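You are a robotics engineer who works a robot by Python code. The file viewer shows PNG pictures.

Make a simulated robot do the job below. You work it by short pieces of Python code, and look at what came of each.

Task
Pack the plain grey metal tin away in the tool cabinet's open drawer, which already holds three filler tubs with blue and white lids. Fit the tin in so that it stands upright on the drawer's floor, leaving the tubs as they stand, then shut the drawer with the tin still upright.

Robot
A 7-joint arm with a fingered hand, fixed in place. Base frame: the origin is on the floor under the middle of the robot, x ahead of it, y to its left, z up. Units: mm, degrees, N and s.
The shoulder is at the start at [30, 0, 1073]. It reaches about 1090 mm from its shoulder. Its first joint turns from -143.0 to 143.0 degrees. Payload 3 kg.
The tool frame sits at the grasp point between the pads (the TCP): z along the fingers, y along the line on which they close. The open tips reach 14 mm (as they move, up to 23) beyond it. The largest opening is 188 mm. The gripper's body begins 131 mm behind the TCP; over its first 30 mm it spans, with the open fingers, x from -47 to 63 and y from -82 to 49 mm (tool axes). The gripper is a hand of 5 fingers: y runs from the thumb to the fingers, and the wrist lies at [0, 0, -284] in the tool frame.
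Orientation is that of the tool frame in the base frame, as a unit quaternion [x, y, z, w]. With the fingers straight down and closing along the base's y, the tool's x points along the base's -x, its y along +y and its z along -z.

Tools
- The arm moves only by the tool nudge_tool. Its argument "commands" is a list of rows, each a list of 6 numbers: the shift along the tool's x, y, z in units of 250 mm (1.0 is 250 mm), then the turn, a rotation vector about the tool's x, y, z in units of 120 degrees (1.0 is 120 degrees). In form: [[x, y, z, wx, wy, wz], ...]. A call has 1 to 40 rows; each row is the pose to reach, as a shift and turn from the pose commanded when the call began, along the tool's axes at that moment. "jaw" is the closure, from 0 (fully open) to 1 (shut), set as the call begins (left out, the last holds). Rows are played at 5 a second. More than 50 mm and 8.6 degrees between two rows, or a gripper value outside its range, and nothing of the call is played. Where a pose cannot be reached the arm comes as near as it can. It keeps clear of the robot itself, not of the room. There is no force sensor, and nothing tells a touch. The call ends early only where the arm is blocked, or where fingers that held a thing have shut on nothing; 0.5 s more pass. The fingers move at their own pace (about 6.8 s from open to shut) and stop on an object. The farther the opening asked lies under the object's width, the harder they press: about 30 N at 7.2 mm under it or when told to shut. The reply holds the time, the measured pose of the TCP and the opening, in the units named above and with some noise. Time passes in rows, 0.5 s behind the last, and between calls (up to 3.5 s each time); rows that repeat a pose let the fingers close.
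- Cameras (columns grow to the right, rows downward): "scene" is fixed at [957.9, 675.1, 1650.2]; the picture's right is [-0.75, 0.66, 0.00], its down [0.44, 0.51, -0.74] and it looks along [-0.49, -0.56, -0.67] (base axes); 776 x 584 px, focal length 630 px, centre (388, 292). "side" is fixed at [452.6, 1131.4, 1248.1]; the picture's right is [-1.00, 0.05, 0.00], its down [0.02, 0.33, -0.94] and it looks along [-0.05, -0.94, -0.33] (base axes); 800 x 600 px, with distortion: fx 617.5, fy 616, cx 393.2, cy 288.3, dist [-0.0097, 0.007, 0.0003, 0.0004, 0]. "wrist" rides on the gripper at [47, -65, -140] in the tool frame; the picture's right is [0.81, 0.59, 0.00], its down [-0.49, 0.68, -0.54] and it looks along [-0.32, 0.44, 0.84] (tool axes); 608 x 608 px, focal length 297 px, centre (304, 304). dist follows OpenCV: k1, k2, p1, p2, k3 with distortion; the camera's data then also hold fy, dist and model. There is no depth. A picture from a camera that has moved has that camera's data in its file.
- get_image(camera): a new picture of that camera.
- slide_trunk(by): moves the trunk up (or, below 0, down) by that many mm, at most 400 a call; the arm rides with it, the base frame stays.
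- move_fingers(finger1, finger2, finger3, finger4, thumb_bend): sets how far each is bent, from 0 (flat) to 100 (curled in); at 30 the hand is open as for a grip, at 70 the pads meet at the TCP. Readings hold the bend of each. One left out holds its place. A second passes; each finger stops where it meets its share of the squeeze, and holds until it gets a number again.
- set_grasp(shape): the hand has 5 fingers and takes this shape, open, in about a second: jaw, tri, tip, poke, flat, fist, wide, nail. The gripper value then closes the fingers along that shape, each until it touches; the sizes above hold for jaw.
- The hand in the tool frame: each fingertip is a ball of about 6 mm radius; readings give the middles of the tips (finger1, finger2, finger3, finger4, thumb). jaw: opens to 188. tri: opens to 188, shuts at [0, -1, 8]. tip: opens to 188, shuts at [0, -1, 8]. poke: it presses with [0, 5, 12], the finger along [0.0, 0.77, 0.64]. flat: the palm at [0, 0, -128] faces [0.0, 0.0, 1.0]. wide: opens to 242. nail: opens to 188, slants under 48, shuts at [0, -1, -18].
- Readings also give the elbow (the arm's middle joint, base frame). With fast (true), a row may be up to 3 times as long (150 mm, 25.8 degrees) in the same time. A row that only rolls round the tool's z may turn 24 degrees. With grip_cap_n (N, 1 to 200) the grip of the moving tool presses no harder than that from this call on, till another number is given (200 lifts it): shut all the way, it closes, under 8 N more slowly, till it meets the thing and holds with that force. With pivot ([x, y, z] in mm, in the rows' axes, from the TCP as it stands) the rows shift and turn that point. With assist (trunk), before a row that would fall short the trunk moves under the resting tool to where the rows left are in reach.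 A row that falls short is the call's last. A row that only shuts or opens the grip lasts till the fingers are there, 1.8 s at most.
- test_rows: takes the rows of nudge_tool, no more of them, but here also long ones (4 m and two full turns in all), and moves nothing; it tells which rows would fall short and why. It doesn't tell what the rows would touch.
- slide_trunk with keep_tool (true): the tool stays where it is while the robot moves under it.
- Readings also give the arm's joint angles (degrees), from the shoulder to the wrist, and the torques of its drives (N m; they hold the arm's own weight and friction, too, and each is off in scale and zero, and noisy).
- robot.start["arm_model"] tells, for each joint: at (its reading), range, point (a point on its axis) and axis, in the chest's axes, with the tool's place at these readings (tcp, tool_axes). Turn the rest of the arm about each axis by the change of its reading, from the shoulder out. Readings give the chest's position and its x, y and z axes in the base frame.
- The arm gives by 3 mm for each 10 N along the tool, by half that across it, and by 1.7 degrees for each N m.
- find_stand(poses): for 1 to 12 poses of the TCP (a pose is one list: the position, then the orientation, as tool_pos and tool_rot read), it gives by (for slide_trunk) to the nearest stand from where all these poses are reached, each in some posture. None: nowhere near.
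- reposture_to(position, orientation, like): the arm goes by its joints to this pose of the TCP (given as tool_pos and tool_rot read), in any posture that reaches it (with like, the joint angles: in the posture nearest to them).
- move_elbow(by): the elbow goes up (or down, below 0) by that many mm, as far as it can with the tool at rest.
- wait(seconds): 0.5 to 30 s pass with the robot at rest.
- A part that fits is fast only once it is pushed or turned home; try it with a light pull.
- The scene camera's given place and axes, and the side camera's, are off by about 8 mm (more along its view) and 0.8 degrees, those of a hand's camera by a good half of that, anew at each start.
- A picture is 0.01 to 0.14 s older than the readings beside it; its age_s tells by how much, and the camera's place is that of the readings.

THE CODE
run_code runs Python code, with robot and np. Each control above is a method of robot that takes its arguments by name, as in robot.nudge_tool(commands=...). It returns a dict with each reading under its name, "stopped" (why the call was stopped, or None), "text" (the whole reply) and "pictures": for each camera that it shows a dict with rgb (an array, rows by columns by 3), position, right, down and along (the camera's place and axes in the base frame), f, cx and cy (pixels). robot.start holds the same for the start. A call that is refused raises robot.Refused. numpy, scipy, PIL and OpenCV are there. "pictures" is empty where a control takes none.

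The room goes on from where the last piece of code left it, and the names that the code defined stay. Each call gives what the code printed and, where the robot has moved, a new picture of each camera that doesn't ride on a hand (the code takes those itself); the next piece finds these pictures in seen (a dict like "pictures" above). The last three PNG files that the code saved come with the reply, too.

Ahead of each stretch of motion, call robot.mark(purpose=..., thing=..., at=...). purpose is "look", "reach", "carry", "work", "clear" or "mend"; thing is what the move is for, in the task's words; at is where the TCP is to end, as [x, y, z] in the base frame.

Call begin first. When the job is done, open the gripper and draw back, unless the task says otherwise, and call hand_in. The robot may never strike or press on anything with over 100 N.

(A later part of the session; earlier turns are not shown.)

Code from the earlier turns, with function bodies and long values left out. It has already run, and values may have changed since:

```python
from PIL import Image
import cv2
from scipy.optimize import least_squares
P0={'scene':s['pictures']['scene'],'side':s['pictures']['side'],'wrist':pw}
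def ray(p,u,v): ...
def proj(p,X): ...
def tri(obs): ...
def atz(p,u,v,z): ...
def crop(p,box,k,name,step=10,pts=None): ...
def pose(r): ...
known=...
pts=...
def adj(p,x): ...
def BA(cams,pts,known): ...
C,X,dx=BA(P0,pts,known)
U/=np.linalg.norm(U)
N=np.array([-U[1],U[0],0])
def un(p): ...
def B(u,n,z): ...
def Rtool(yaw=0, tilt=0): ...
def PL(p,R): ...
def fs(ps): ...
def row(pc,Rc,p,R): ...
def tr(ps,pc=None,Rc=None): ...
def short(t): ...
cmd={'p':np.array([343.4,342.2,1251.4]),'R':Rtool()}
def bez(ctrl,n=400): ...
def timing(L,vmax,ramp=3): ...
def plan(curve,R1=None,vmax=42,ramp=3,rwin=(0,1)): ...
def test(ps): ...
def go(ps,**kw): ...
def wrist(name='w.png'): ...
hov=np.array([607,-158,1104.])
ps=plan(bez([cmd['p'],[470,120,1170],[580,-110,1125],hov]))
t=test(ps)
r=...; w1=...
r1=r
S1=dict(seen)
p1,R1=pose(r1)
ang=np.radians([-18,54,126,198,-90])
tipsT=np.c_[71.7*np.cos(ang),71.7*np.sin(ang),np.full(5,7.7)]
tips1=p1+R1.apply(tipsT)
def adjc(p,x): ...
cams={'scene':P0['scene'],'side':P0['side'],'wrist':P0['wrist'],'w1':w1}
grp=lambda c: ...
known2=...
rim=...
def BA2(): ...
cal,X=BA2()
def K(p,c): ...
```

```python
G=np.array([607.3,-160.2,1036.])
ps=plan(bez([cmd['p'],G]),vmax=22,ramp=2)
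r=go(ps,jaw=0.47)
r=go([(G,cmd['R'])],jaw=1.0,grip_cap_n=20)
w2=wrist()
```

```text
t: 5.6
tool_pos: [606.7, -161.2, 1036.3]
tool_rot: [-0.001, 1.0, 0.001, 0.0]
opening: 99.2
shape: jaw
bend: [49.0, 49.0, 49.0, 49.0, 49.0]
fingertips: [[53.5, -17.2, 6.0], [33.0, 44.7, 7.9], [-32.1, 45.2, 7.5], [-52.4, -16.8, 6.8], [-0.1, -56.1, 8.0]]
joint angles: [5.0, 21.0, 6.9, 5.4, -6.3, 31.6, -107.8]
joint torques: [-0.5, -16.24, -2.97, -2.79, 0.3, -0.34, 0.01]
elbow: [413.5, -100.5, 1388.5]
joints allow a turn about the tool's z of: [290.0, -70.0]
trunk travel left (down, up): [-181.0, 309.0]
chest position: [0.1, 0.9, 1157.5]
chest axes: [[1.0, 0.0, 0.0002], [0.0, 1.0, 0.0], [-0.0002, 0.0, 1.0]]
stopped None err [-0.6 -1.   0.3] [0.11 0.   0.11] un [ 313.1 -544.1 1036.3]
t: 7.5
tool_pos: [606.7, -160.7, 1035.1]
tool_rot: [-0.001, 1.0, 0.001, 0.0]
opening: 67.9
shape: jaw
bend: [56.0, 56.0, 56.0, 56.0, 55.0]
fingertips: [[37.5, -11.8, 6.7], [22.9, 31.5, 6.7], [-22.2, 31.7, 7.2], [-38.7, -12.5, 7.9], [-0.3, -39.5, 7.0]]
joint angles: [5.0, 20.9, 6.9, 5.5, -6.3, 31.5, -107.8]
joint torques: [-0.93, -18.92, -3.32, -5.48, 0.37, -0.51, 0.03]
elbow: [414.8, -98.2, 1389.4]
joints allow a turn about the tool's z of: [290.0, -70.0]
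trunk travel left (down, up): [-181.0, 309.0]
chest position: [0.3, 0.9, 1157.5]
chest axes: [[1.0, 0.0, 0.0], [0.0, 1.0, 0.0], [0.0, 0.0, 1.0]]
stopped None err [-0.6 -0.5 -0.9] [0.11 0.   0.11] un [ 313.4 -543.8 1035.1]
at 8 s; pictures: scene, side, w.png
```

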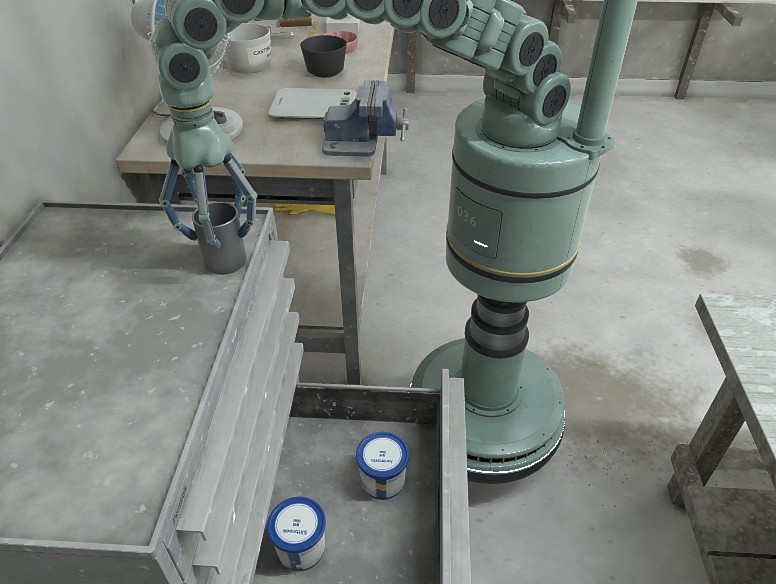

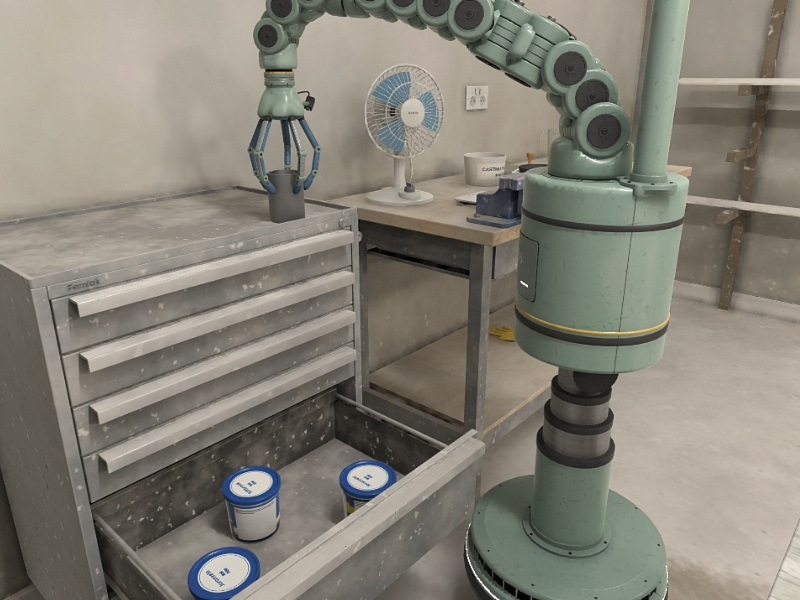

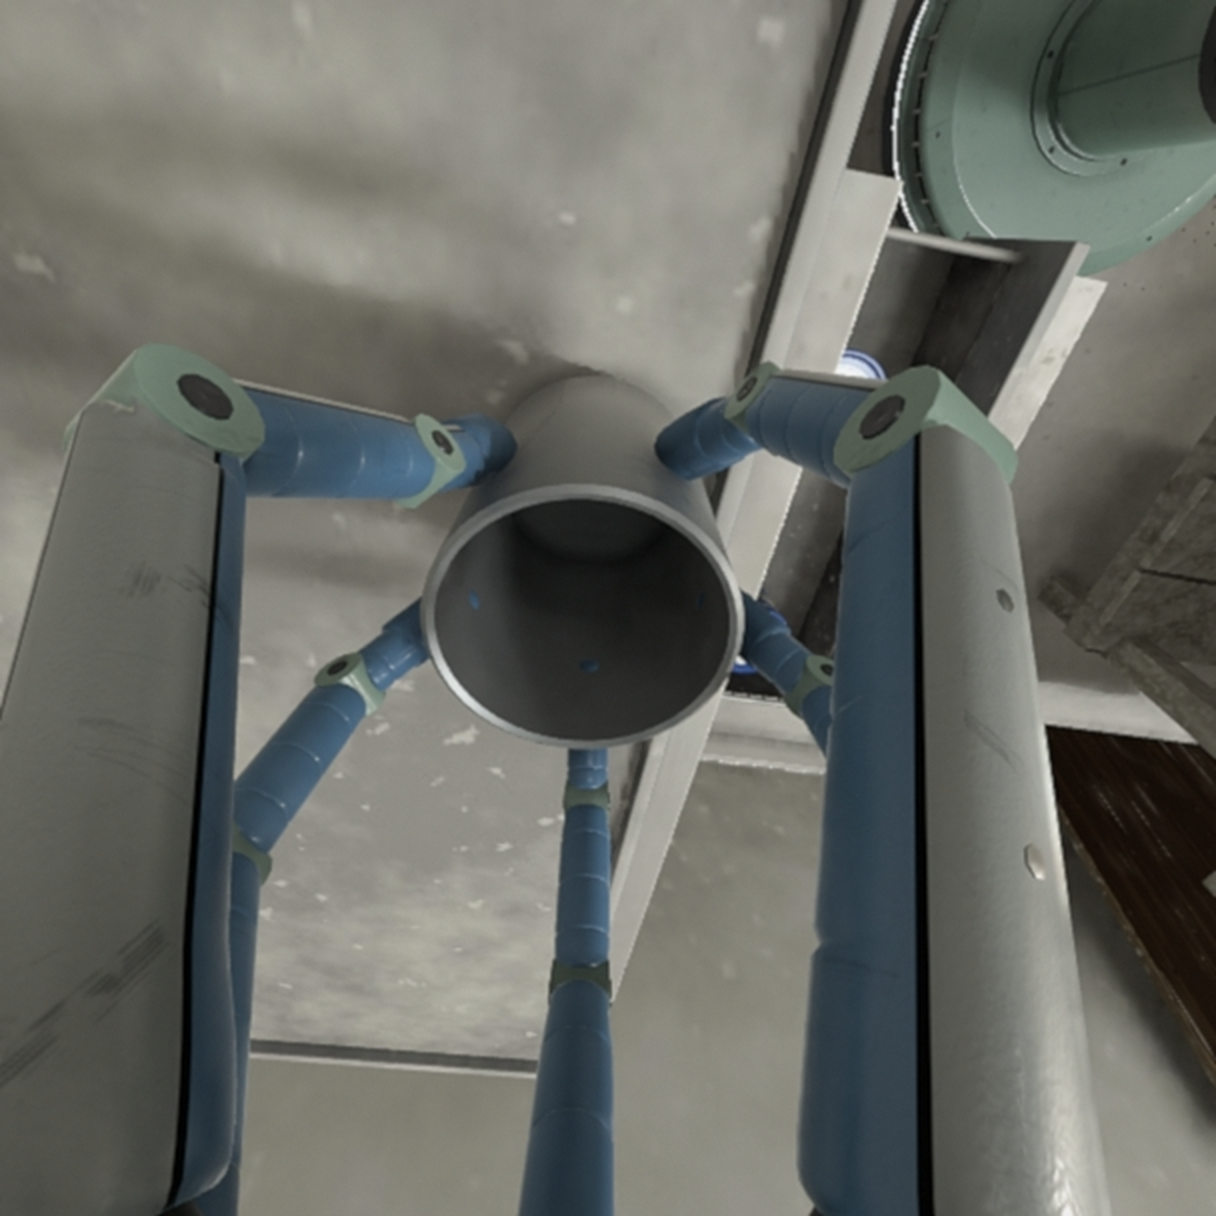

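```python
g=un(G);PU,PN=531,-262
cur=bez([G,G+[0,0,75],B(318,-535,1115),B(440,-310,1140),B(PU,PN,1020),B(PU,PN,760)])
ps=plan(cur,vmax=40,ramp=4)
print(np.array([un(p) for p,_ in ps]))
t=test(ps);print(len(ps),t)
if t.startswith('every'):
    robot.mark(purpose='carry',thing='plain grey metal tin',at=[float(a) for a in B(PU,PN,439)])
    r=go(ps)
    w3=wrist()
```

```text
[[ 314.2 -543.8 1043.8]
 [ 314.8 -542.7 1059.3]
 [ 319.  -535.1 1080.6]
 [ 332.  -512.5 1096.8]
 [ 352.1 -479.9 1102.8]
 [ 373.3 -447.4 1101.1]
 [ 394.9 -415.9 1094. ]
 [ 416.5 -385.9 1081.9]
 [ 437.7 -358.2 1064.8]
 [ 457.8 -333.5 1042.6]
 [ 476.2 -312.5 1015.6]
 [ 492.1 -295.6  984.4]
 [ 505.1 -282.8  950.1]
 [ 515.2 -273.8  913.7]
 [ 522.5 -267.8  876. ]
 [ 527.4 -264.3  837.6]
 [ 529.8 -262.7  806.6]
 [ 530.7 -262.2  783.3]
 [ 531.  -262.   767.8]
 [ 531.  -262.   760. ]]
20 every row is in reach
fingertips at the last pose, as now bent (base frame): [[523.0, 180.0, 753.0], [537.0, 224.0, 753.0], [583.0, 224.0, 753.0], [598.0, 180.0, 753.0], [560.0, 153.0, 753.0]]
t: 12.0
tool_pos: [560.0, 191.5, 759.9]
tool_rot: [-0.001, 1.0, 0.001, 0.0]
opening: 67.9
shape: jaw
bend: [56.0, 56.0, 56.0, 56.0, 55.0]
fingertips: [[37.5, -11.8, 6.7], [22.9, 32.1, 8.8], [-22.2, 31.7, 7.2], [-37.3, -12.8, 7.5], [-0.3, -39.5, 7.0]]
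joint angles: [-12.8, 26.7, -5.5, 12.7, 2.5, 16.3, -68.0]
joint torques: [-0.71, -20.82, -1.61, -4.96, 0.31, -0.38, -0.01]
elbow: [433.9, 140.5, 1229.2]
joints allow a turn about the tool's z of: [260.0, -120.0]
trunk travel left (down, up): [-181.0, 309.0]
chest position: [0.4, 0.9, 1157.5]
chest axes: [[1.0, 0.0, -0.0001], [0.0, 1.0, 0.0], [0.0001, 0.0, 1.0]]
stopped None err [-0.1 -0.7 -0.1] [0.11 0.   0.11] un [ 530.5 -262.5  759.9]
at 12 s; pictures: scene, side, w.png
```

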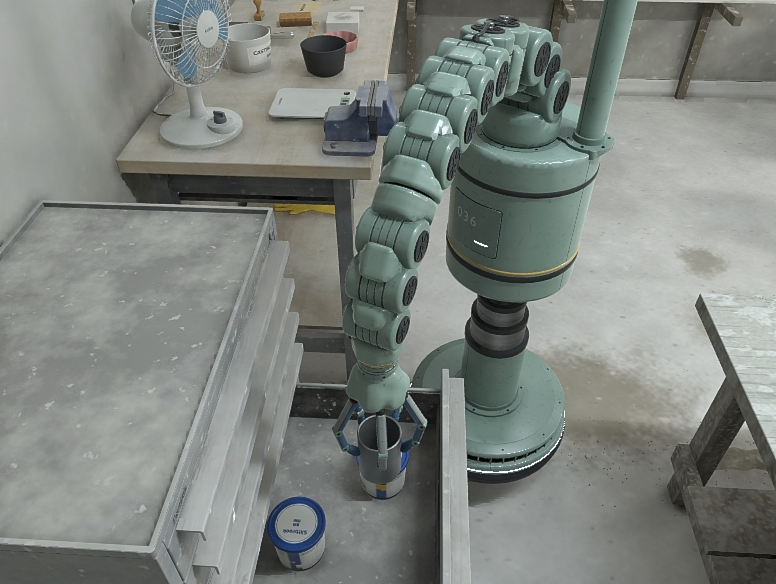

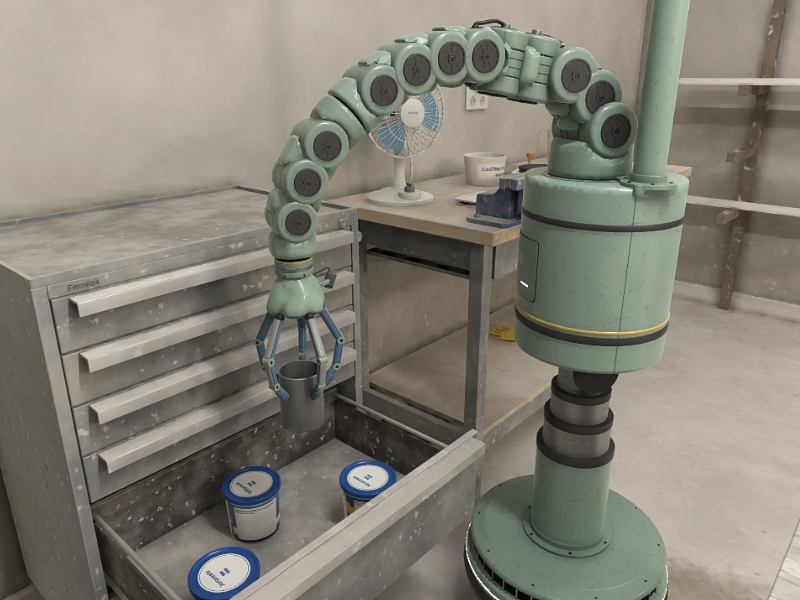

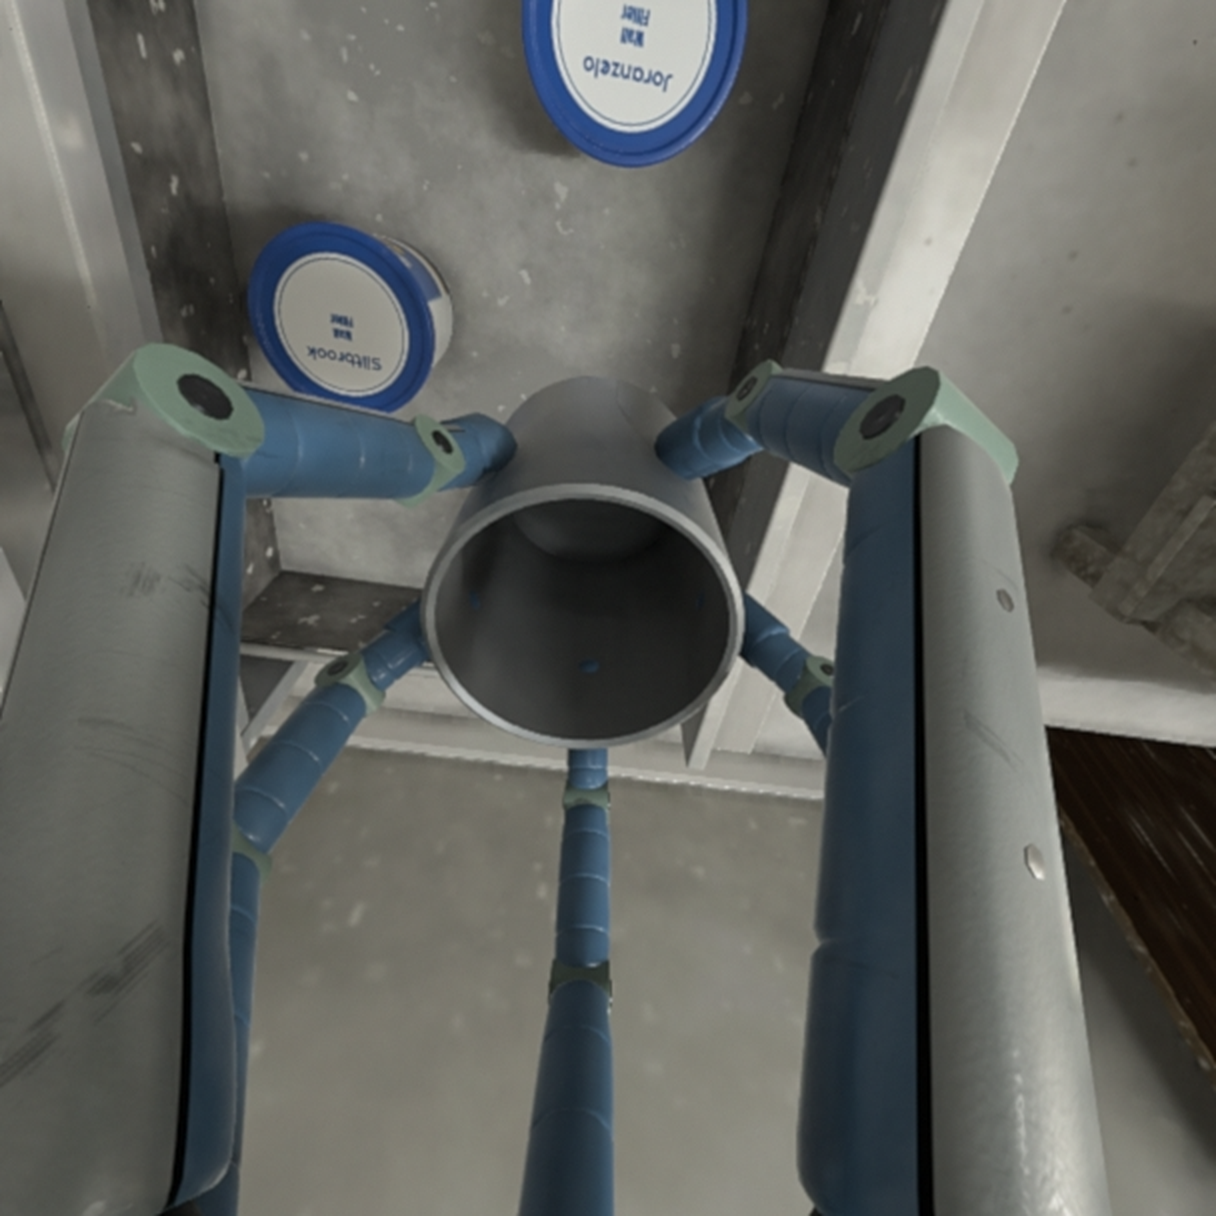

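```python
r=robot.slide_trunk(by=-175);print(r['text'],r['stopped'])
cmd['p']=cmd['p']+[0,0,r['chest position'][2]-1157.55]
print(cmd['p'])
w4=wrist()
k4=K(w4,'w');k3=K(w3,'w')
crop(w4,(100,0,420,220),4,'a.png',20,proj(k4,[X[k] for k in('A','B','sp3','sp4','spf')]))
crop(w3,(120,0,480,220),4,'b.png',20,proj(k3,[X[k] for k in('A','B','sp3','sp4','spf')]))
print(test([(B(PU,PN,500),cmd['R']),(B(PU,PN,437),cmd['R']),(B(PU,PN,428),cmd['R'])]))
```

```text
t: 14.7
tool_pos: [559.4, 192.9, 585.2]
tool_rot: [-0.001, 1.0, 0.001, 0.0]
opening: 67.9
shape: jaw
bend: [56.0, 56.0, 56.0, 56.0, 55.0]
fingertips: [[37.9, -12.0, 6.7], [22.9, 32.1, 8.8], [-22.2, 31.7, 7.2], [-37.3, -12.8, 7.5], [-0.1, -40.3, 7.2]]
joint angles: [-13.7, 26.8, -4.8, 12.8, 2.1, 16.2, -68.3]
joint torques: [-0.49, -21.02, -1.36, -4.92, 0.23, -0.56, 0.05]
elbow: [430.5, 140.6, 1058.4]
trunk travel left (down, up): [-6.0, 484.0]
chest position: [-0.8, 0.0, 983.5]
chest axes: [[1.0, 0.0, -0.0001], [0.0, 1.0, 0.0], [0.0001, 0.0, 1.0]] None
[560.05335452 192.21144631 585.95      ]
every row is in reach
fingertips at the last pose, as now bent (base frame): [[521.0, 180.0, 420.0], [536.0, 224.0, 419.0], [582.0, 224.0, 420.0], [596.0, 180.0, 420.0], [559.0, 152.0, 420.0]]
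at 15 s; pictures: scene, side, w.png, a.png, b.png
```

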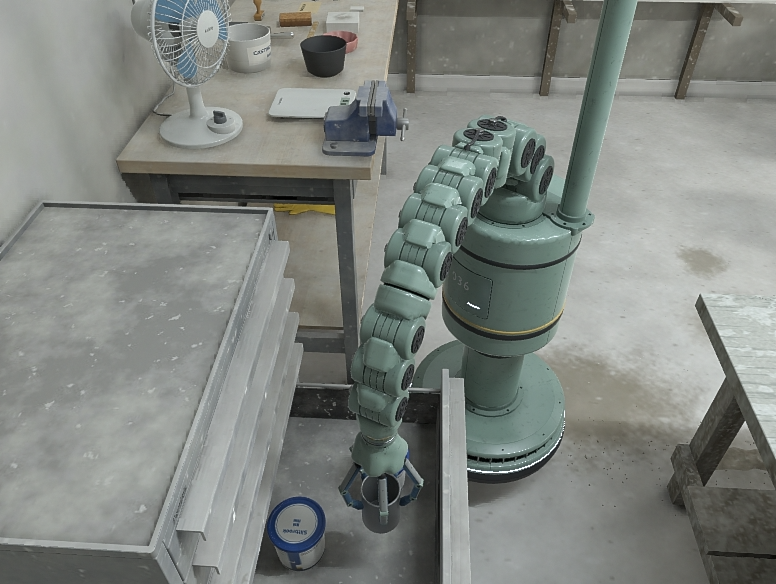

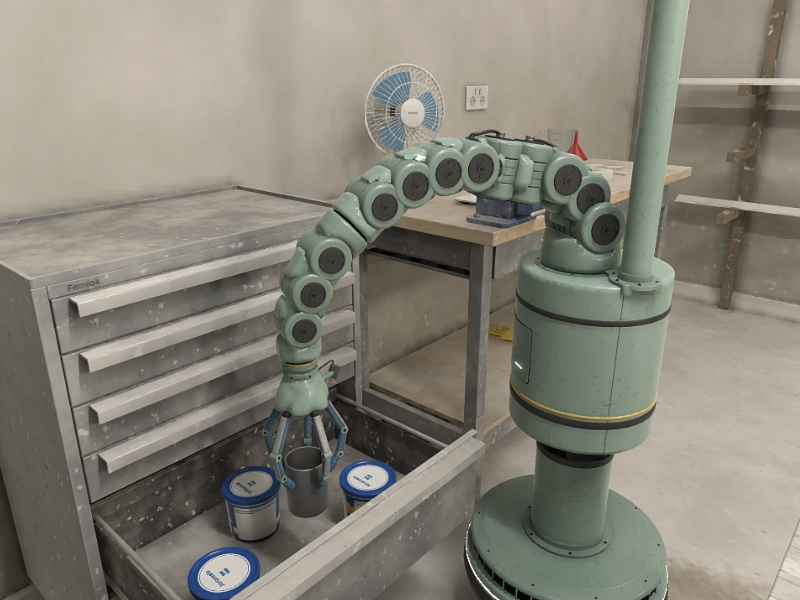

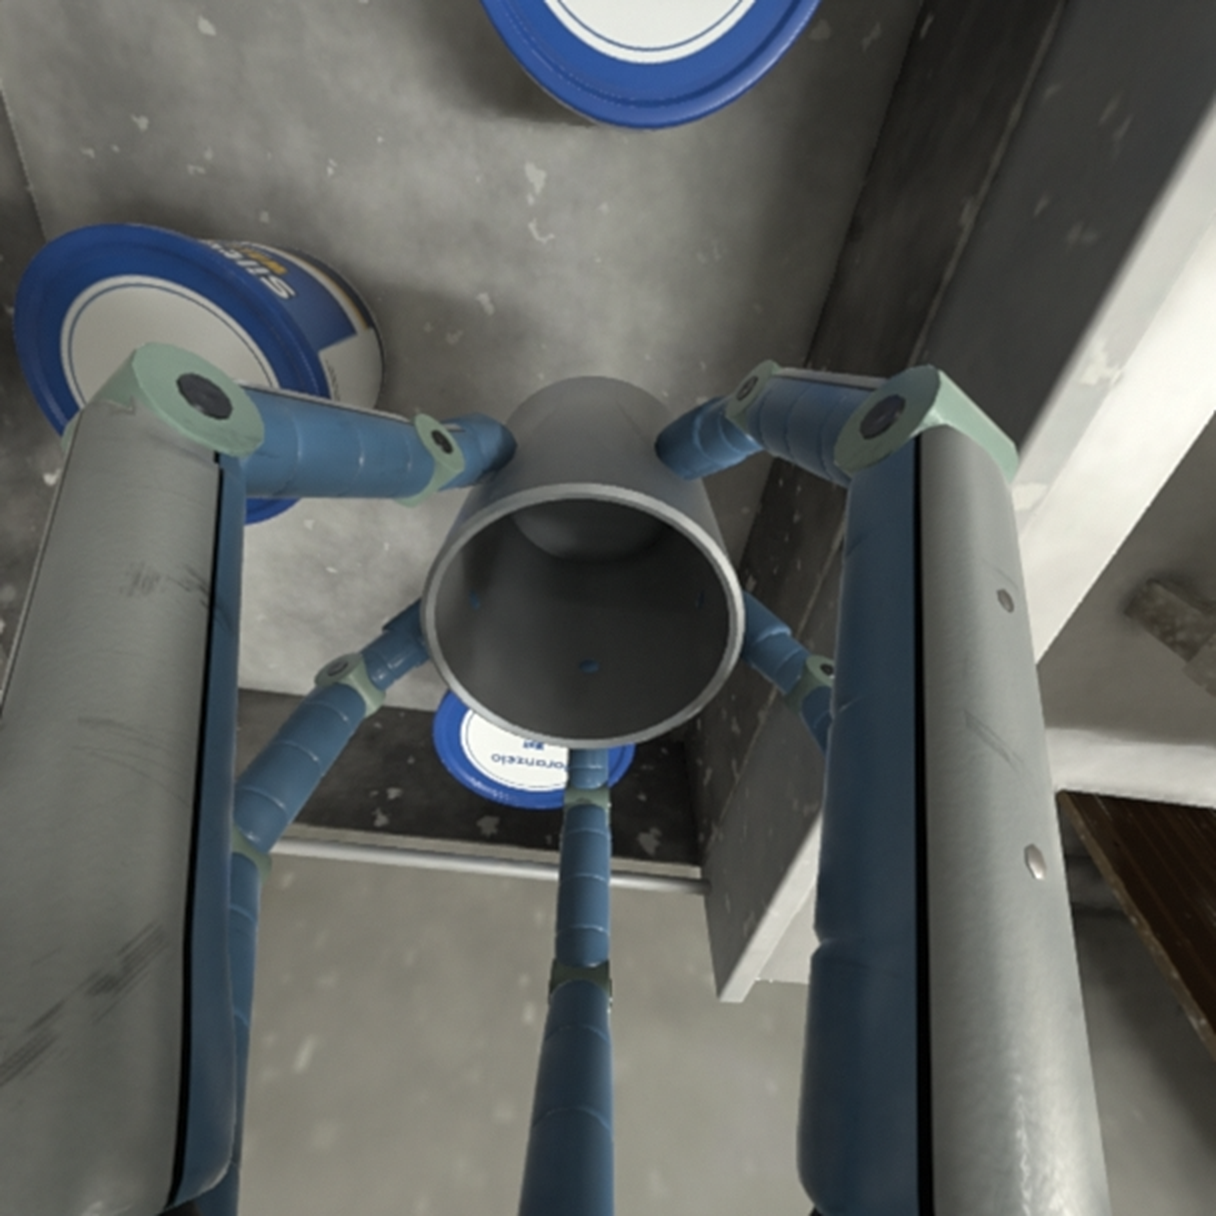

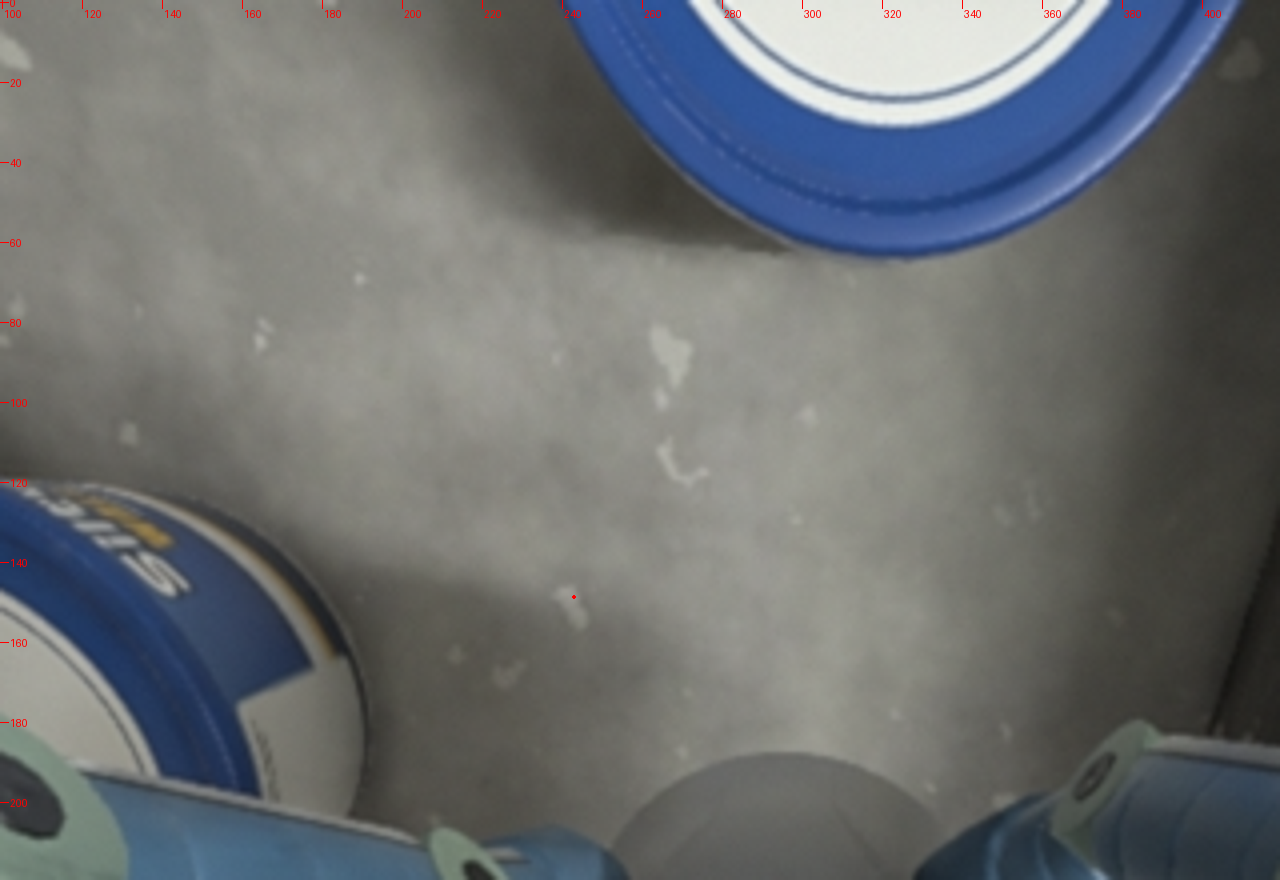

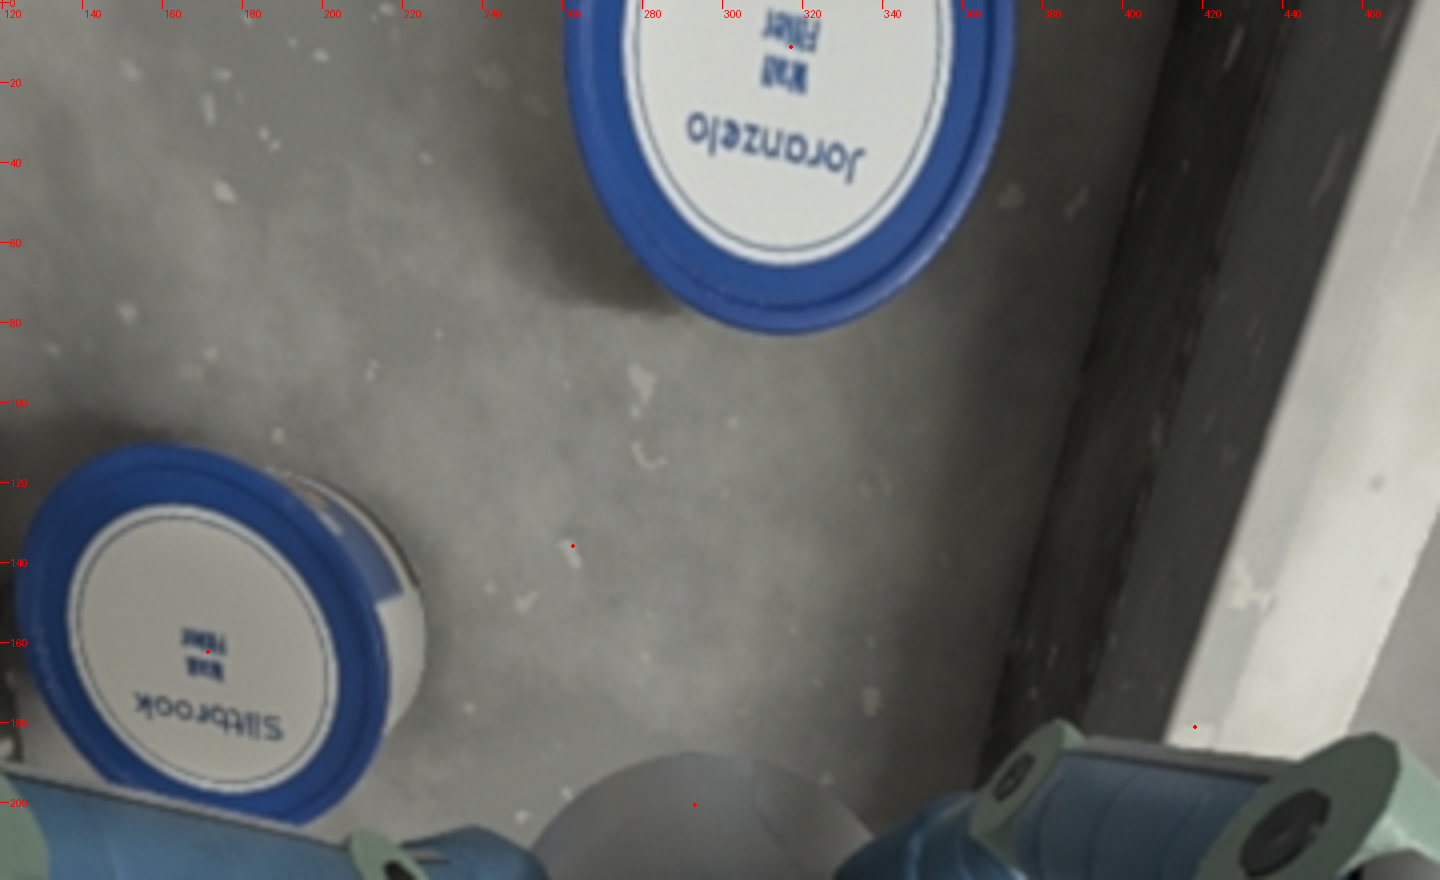

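```python
S4=dict(seen);r4=r
pr=[((262,137.7),(242.3,151)),((280,94.5),(267.3,87.8)),((212.3,92.5),(164.7,84.5)),((189,108),(131.5,107.8)),((229,82.7),(189.3,69)),((372,48.5),(409.5,14.5)),((175.5,47),(103,12))]
for z in(358,362,366,370,374):
    a=np.array([atz(k3,*q[0],z) for q in pr])[:,:2];b=np.array([atz(k4,*q[1],z) for q in pr])[:,:2]
    print(z,(a-a.mean(0)).std()/(b-b.mean(0)).std(),(a-b).mean(0))
ks,kd=K(S4['scene'],'scene'),K(S4['side'],'side')
print(tri([(k3,262,137.7),(k4,242.3,151),(ks,351.3,533.5)]),tri([(k3,280,94.5),(k4,267.3,87.8),(ks,363.5,508.5)]),tri([(k3,316,12.5),(ks,381.8,453.6),(kd,367.4,477.2)]),tri([(k3,170.3,162.7),(ks,296.2,522.6),(kd,250.8,483)]))
p4=np.array([559.7,192.4,585.2]);th=np.linspace(0,2*np.pi,24,endpoint=False)
def circ(c,rr): return np.array(c)+np.c_[rr*np.cos(th),rr*np.sin(th),0*th]
cc=np.r_[circ(p4+[0,0,25.3],37),circ(p4+[0,0,-73],37)]
crop(S4['side'],(260,425,360,535),9,'a.png',10,proj(kd,cc))
crop(S4['scene'],(335,455,430,550),9,'b.png',10,proj(ks,cc))
```

```text
358 0.9906630141633156 [-0.22857143  0.84285714]
362 0.994230857172601 [1.62409768e-14 6.00000000e-01]
366 0.9980913811000943 [0.18571429 0.3       ]
370 1.0018287574847151 [0.41428571 0.02857143]
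374 1.0056185528926929 [ 0.64285714 -0.22857143]
(array([584.4, 121. , 369.8]), [0.5, 0.3, 0.5]) (array([528. ,  94.2, 370.6]), [0.3, 0.1, 0.1]) (array([450.3,  68.1, 474.5]), [0.9, 0.5, 0.6]) (array([683.5,  76.2, 476.4]), [1.2, 0.9, 0.4])
at 15 s; pictures: a.png, b.png
```

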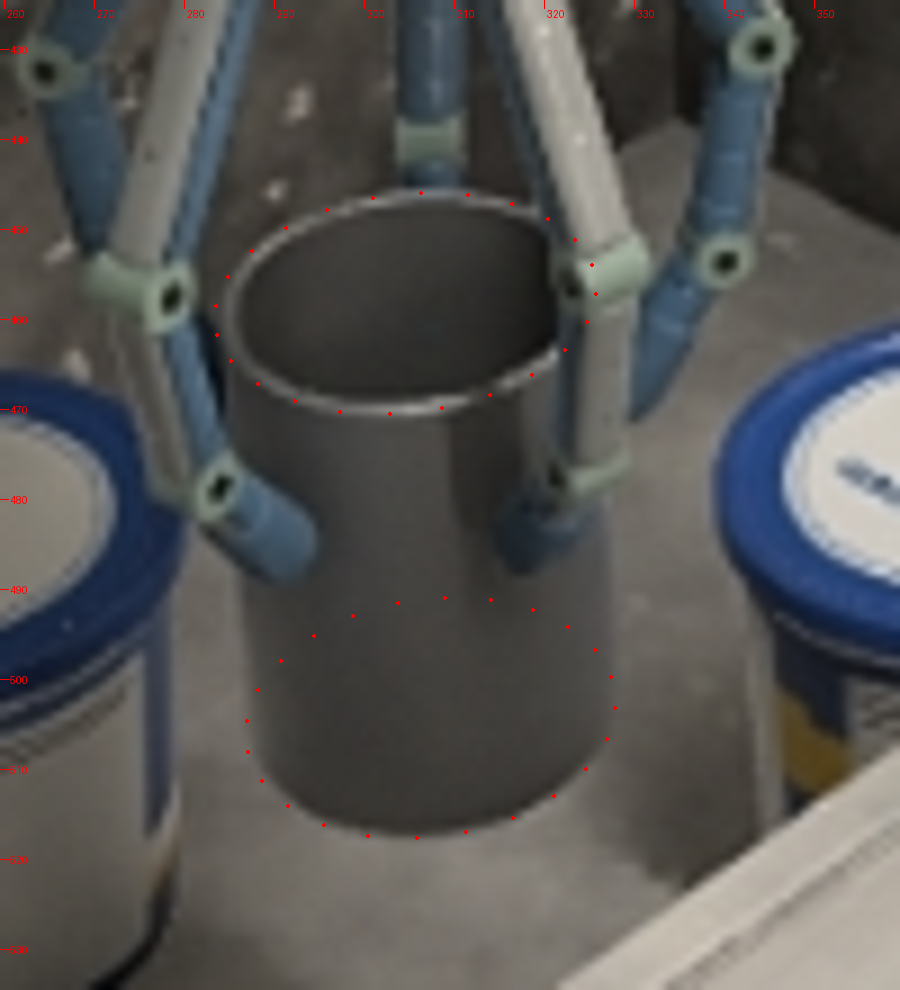

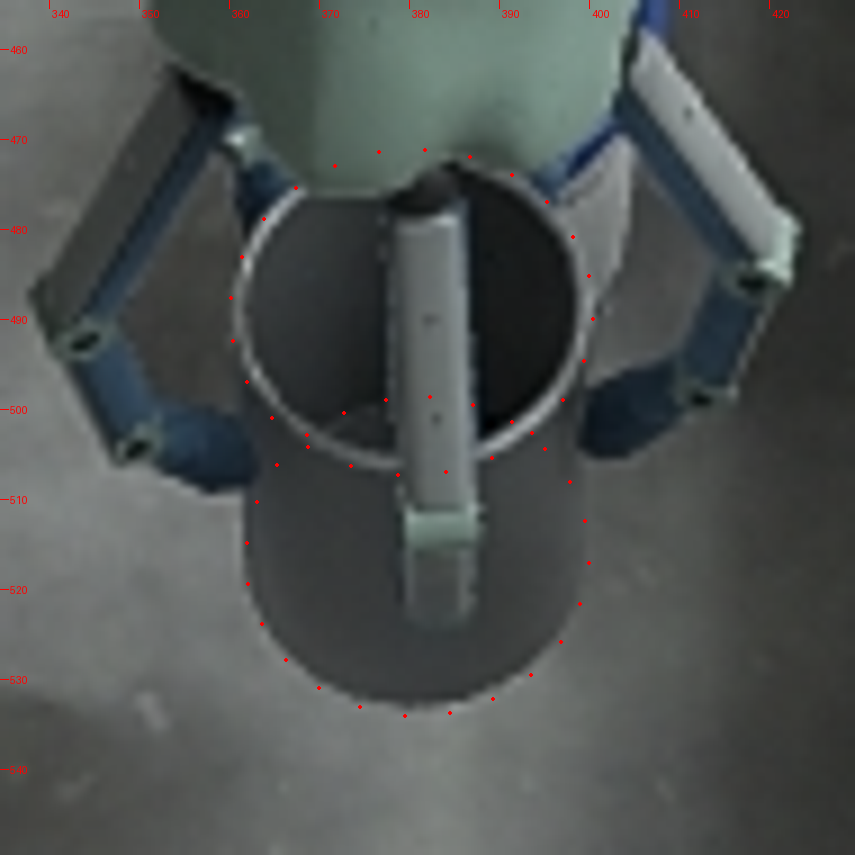

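```python
cmd['p'][2]=585.1
ps=[(B(PU,PN,z),cmd['R']) for z in(575,555,528,501,478,461,450,444,440.3)]
r=go(ps);r5=r
w5=wrist()
d=cv2.absdiff(w5['rgb'],w4['rgb'])
Image.fromarray(np.hstack([w4['rgb'][170:390,190:400],w5['rgb'][170:390,190:400],d[170:390,190:400]])).resize((1890,660),Image.BICUBIC).save('a.png')
```

```text
t: 17.0
tool_pos: [559.8, 190.7, 441.2]
tool_rot: [-0.001, 1.0, 0.001, 0.0]
opening: 68.0
shape: jaw
bend: [56.0, 56.0, 56.0, 56.0, 55.0]
fingertips: [[37.9, -12.0, 6.7], [22.5, 32.0, 7.5], [-22.2, 31.7, 7.2], [-37.3, -12.8, 7.5], [-0.1, -40.3, 7.2]]
joint angles: [-13.4, 35.9, -4.1, 5.8, -3.3, 16.5, -66.6]
joint torques: [-0.82, -16.01, -2.83, -3.21, 0.36, -0.73, 0.04]
elbow: [431.6, 136.0, 908.1]
joints allow a turn about the tool's z of: [250.0, -110.0]
trunk travel left (down, up): [-6.0, 484.0]
chest position: [-0.9, 0.0, 983.4]
chest axes: [[1.0, 0.0, 0.0], [0.0, 1.0, 0.0], [0.0, 0.0, 1.0]]
stopped None err [-0.3 -1.5  0.9] [0.11 0.   0.11] un [ 529.7 -262.9  441.2]
at 17 s; pictures: scene, side, w.png, a.png
```

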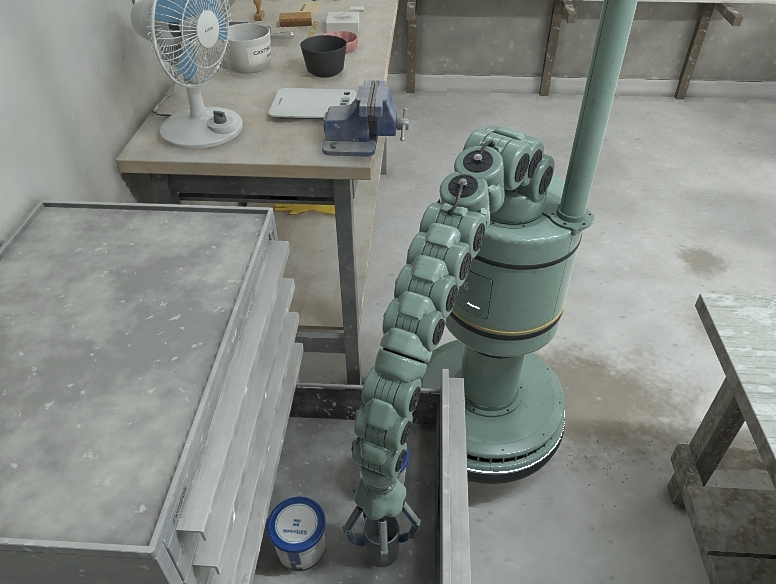

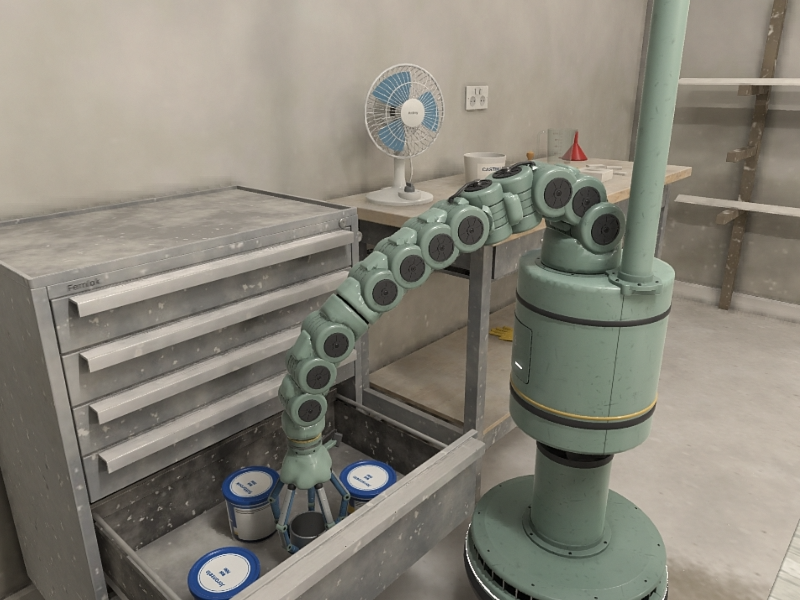

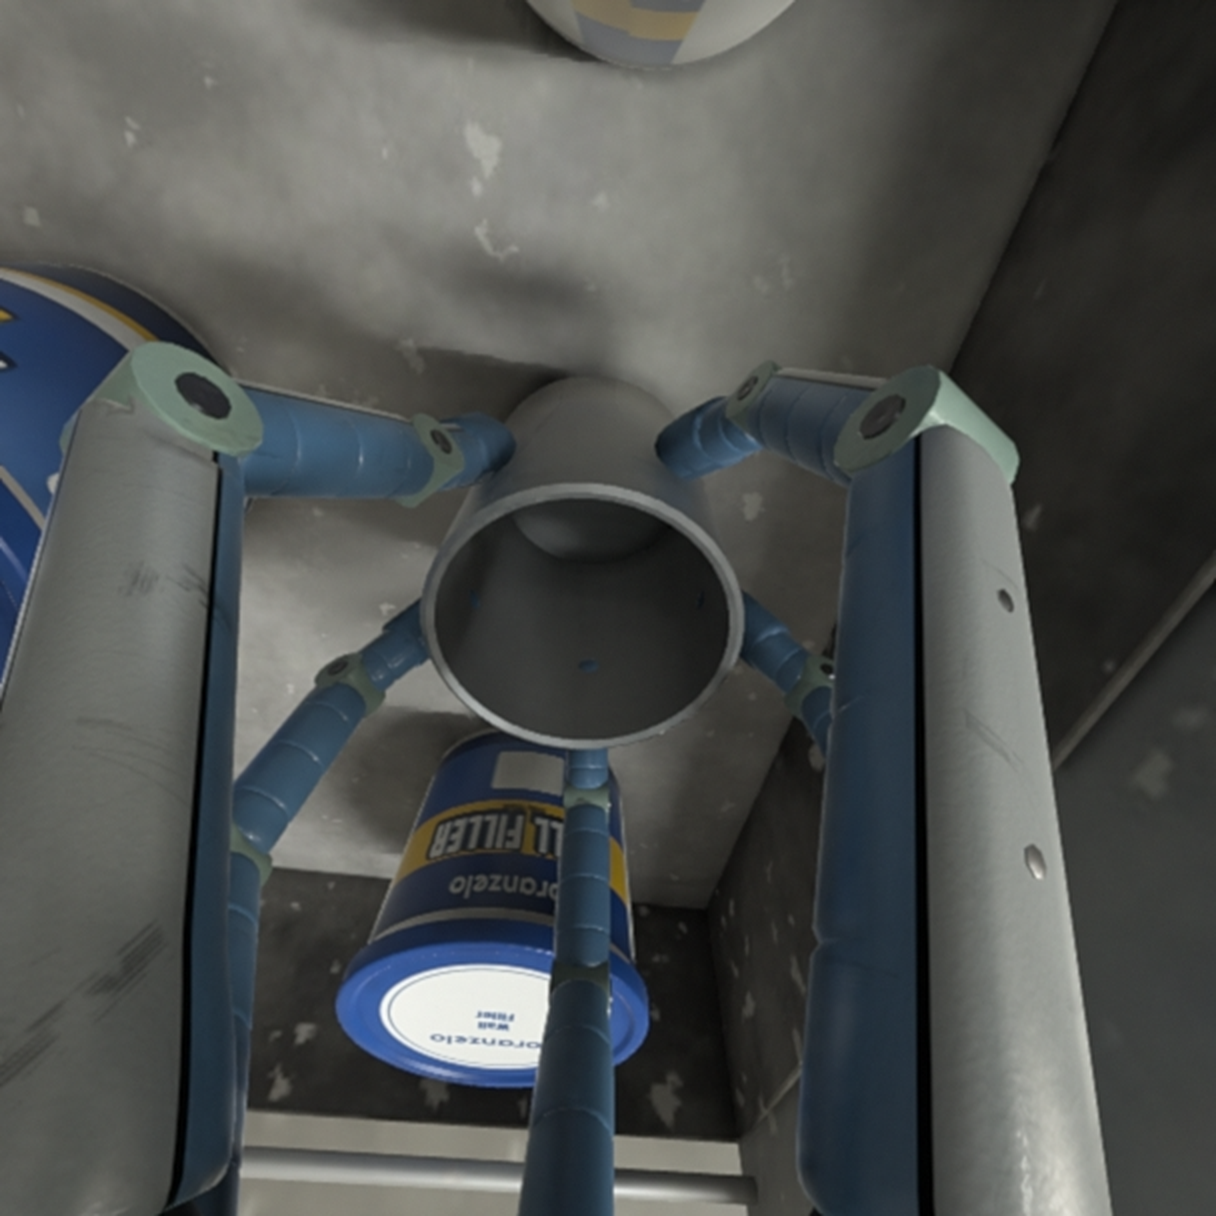

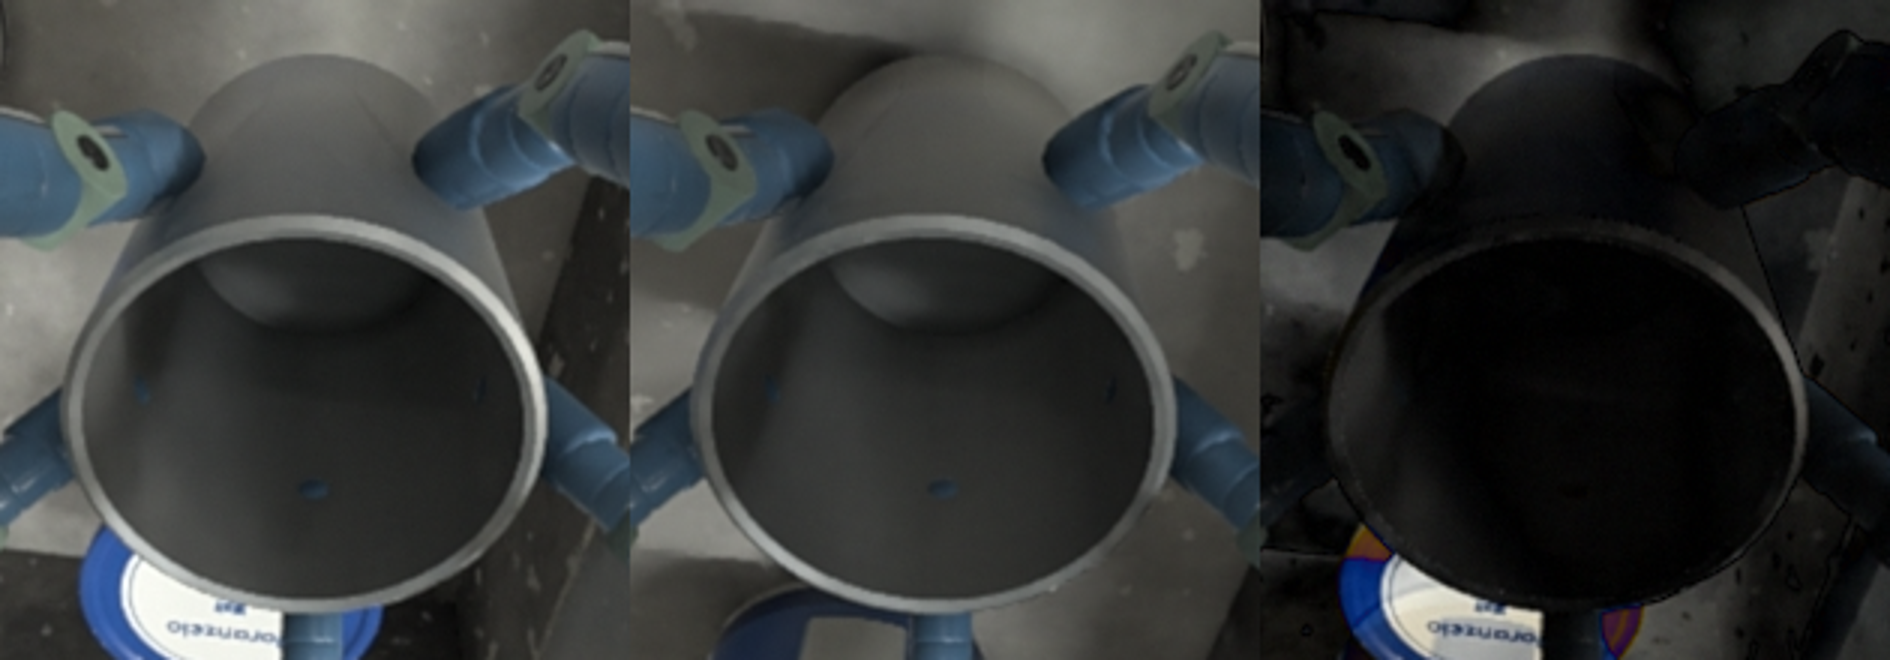

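```python
k5=K(w5,'w')
pr=[((242.3,151),(205.3,176.3)),((267.3,87.8),(241.3,73.3)),((131.5,107.8),(15.3,107.3)),((164.7,84.5),(64.8,68)),((189.3,69),(103.8,39.8)),((301.3,103),(299.5,100.1))]
for z in(362,365,368,371,374):
    a=np.array([atz(k4,*q[0],z) for q in pr])[:,:2];b=np.array([atz(k5,*q[1],z) for q in pr])[:,:2]
    print(z,(a-a.mean(0)).std()/(b-b.mean(0)).std(),(a-b).mean(0))
# drawer front and handles, from the side picture
kd0=K(P0['side'],'side');ks0=K(P0['scene'],'scene')
def atn(p,u,v,n):
    o,d=ray(p,u,v);return un(o+d*(n-o@N)/(d@N))
def atu(p,u,v,uu):
    o,d=ray(p,u,v);return un(o+d*(uu-o@U)/(d@U))
print('lip top/bottom',atn(kd0,484.3,443,-97.4),atn(kd0,484,451.5,-97.4))
print('4th handle end',[atu(kd0,*q,790) for q in[(98,454),(106.5,461.7),(108.8,473)]],'4th front corners',atu(kd0,82.3,459,813),atu(kd0,90.5,502.5,813))
print('handles in scene',[atu(ks0,*q,207.5) for q in[(288,240.7),(293.5,278.3),(298.5,312.5),(303,343.5)]])
print('front bottom',atn(kd0,473,516,-130.4),atn(kd0,445,538,-130.4))
print('w3 front',[un(atz(k3,*q,556)) for q in[(424,145),(433,145)]],un(atz(k3,472,145,553)))
for u,t,z in[(420,55,543),(450,55,543),(420,45,480),(400,55,490),(380,60,490)]:
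    print(u,t,z,short(test([(B(PU,PN,620),Rtool()),(B(u,-60,620),Rtool(0,t*.7))]+[(B(u,n,z),Rtool(0,t)) for n in(-60,-200,-350,-470)])))
crop(P0['side'],(220,400,520,600),5,'a.png',20)
```

```text
362 0.9933321749523509 [-2.06666667  2.05      ]
365 0.9988051207470591 [-1.7   1.75]
368 1.004502471610655 [-1.33333333  1.43333333]
371 1.0109493473422073 [-0.88333333  1.13333333]
374 1.0166730082984548 [-0.51666667  0.81666667]
lip top/bottom [207.7 -97.4 553.3] [207.2 -97.4 533.2]
4th handle end [array([ 790. , -485.1,  649.1]), array([ 790. , -453.7,  648.4]), array([ 790. , -452.8,  626.8])] 4th front corners [ 813.  -492.6  647.7] [ 813.  -494.9  559.2]
handles in scene [array([ 207.5, -456.3,  927.8]), array([ 207.5, -455.6,  833.8]), array([ 207.5, -454.9,  739.3]), array([ 207.5, -454.4,  645. ])]
front bottom [ 185.1 -130.4  343.9] [ 285.3 -130.4  350.6]
w3 front [array([ 462.4, -145.5,  556. ]), array([ 460.9, -136.5,  556. ])] [454.7 -95.7 553. ]
420 55 543 every row is in reach
450 55 543 every row is in reach
420 45 480 every row is in reach
400 55 490 every row is in reach
380 60 490 every row is in reach
at 17 s; pictures: scene, side, a.png
```

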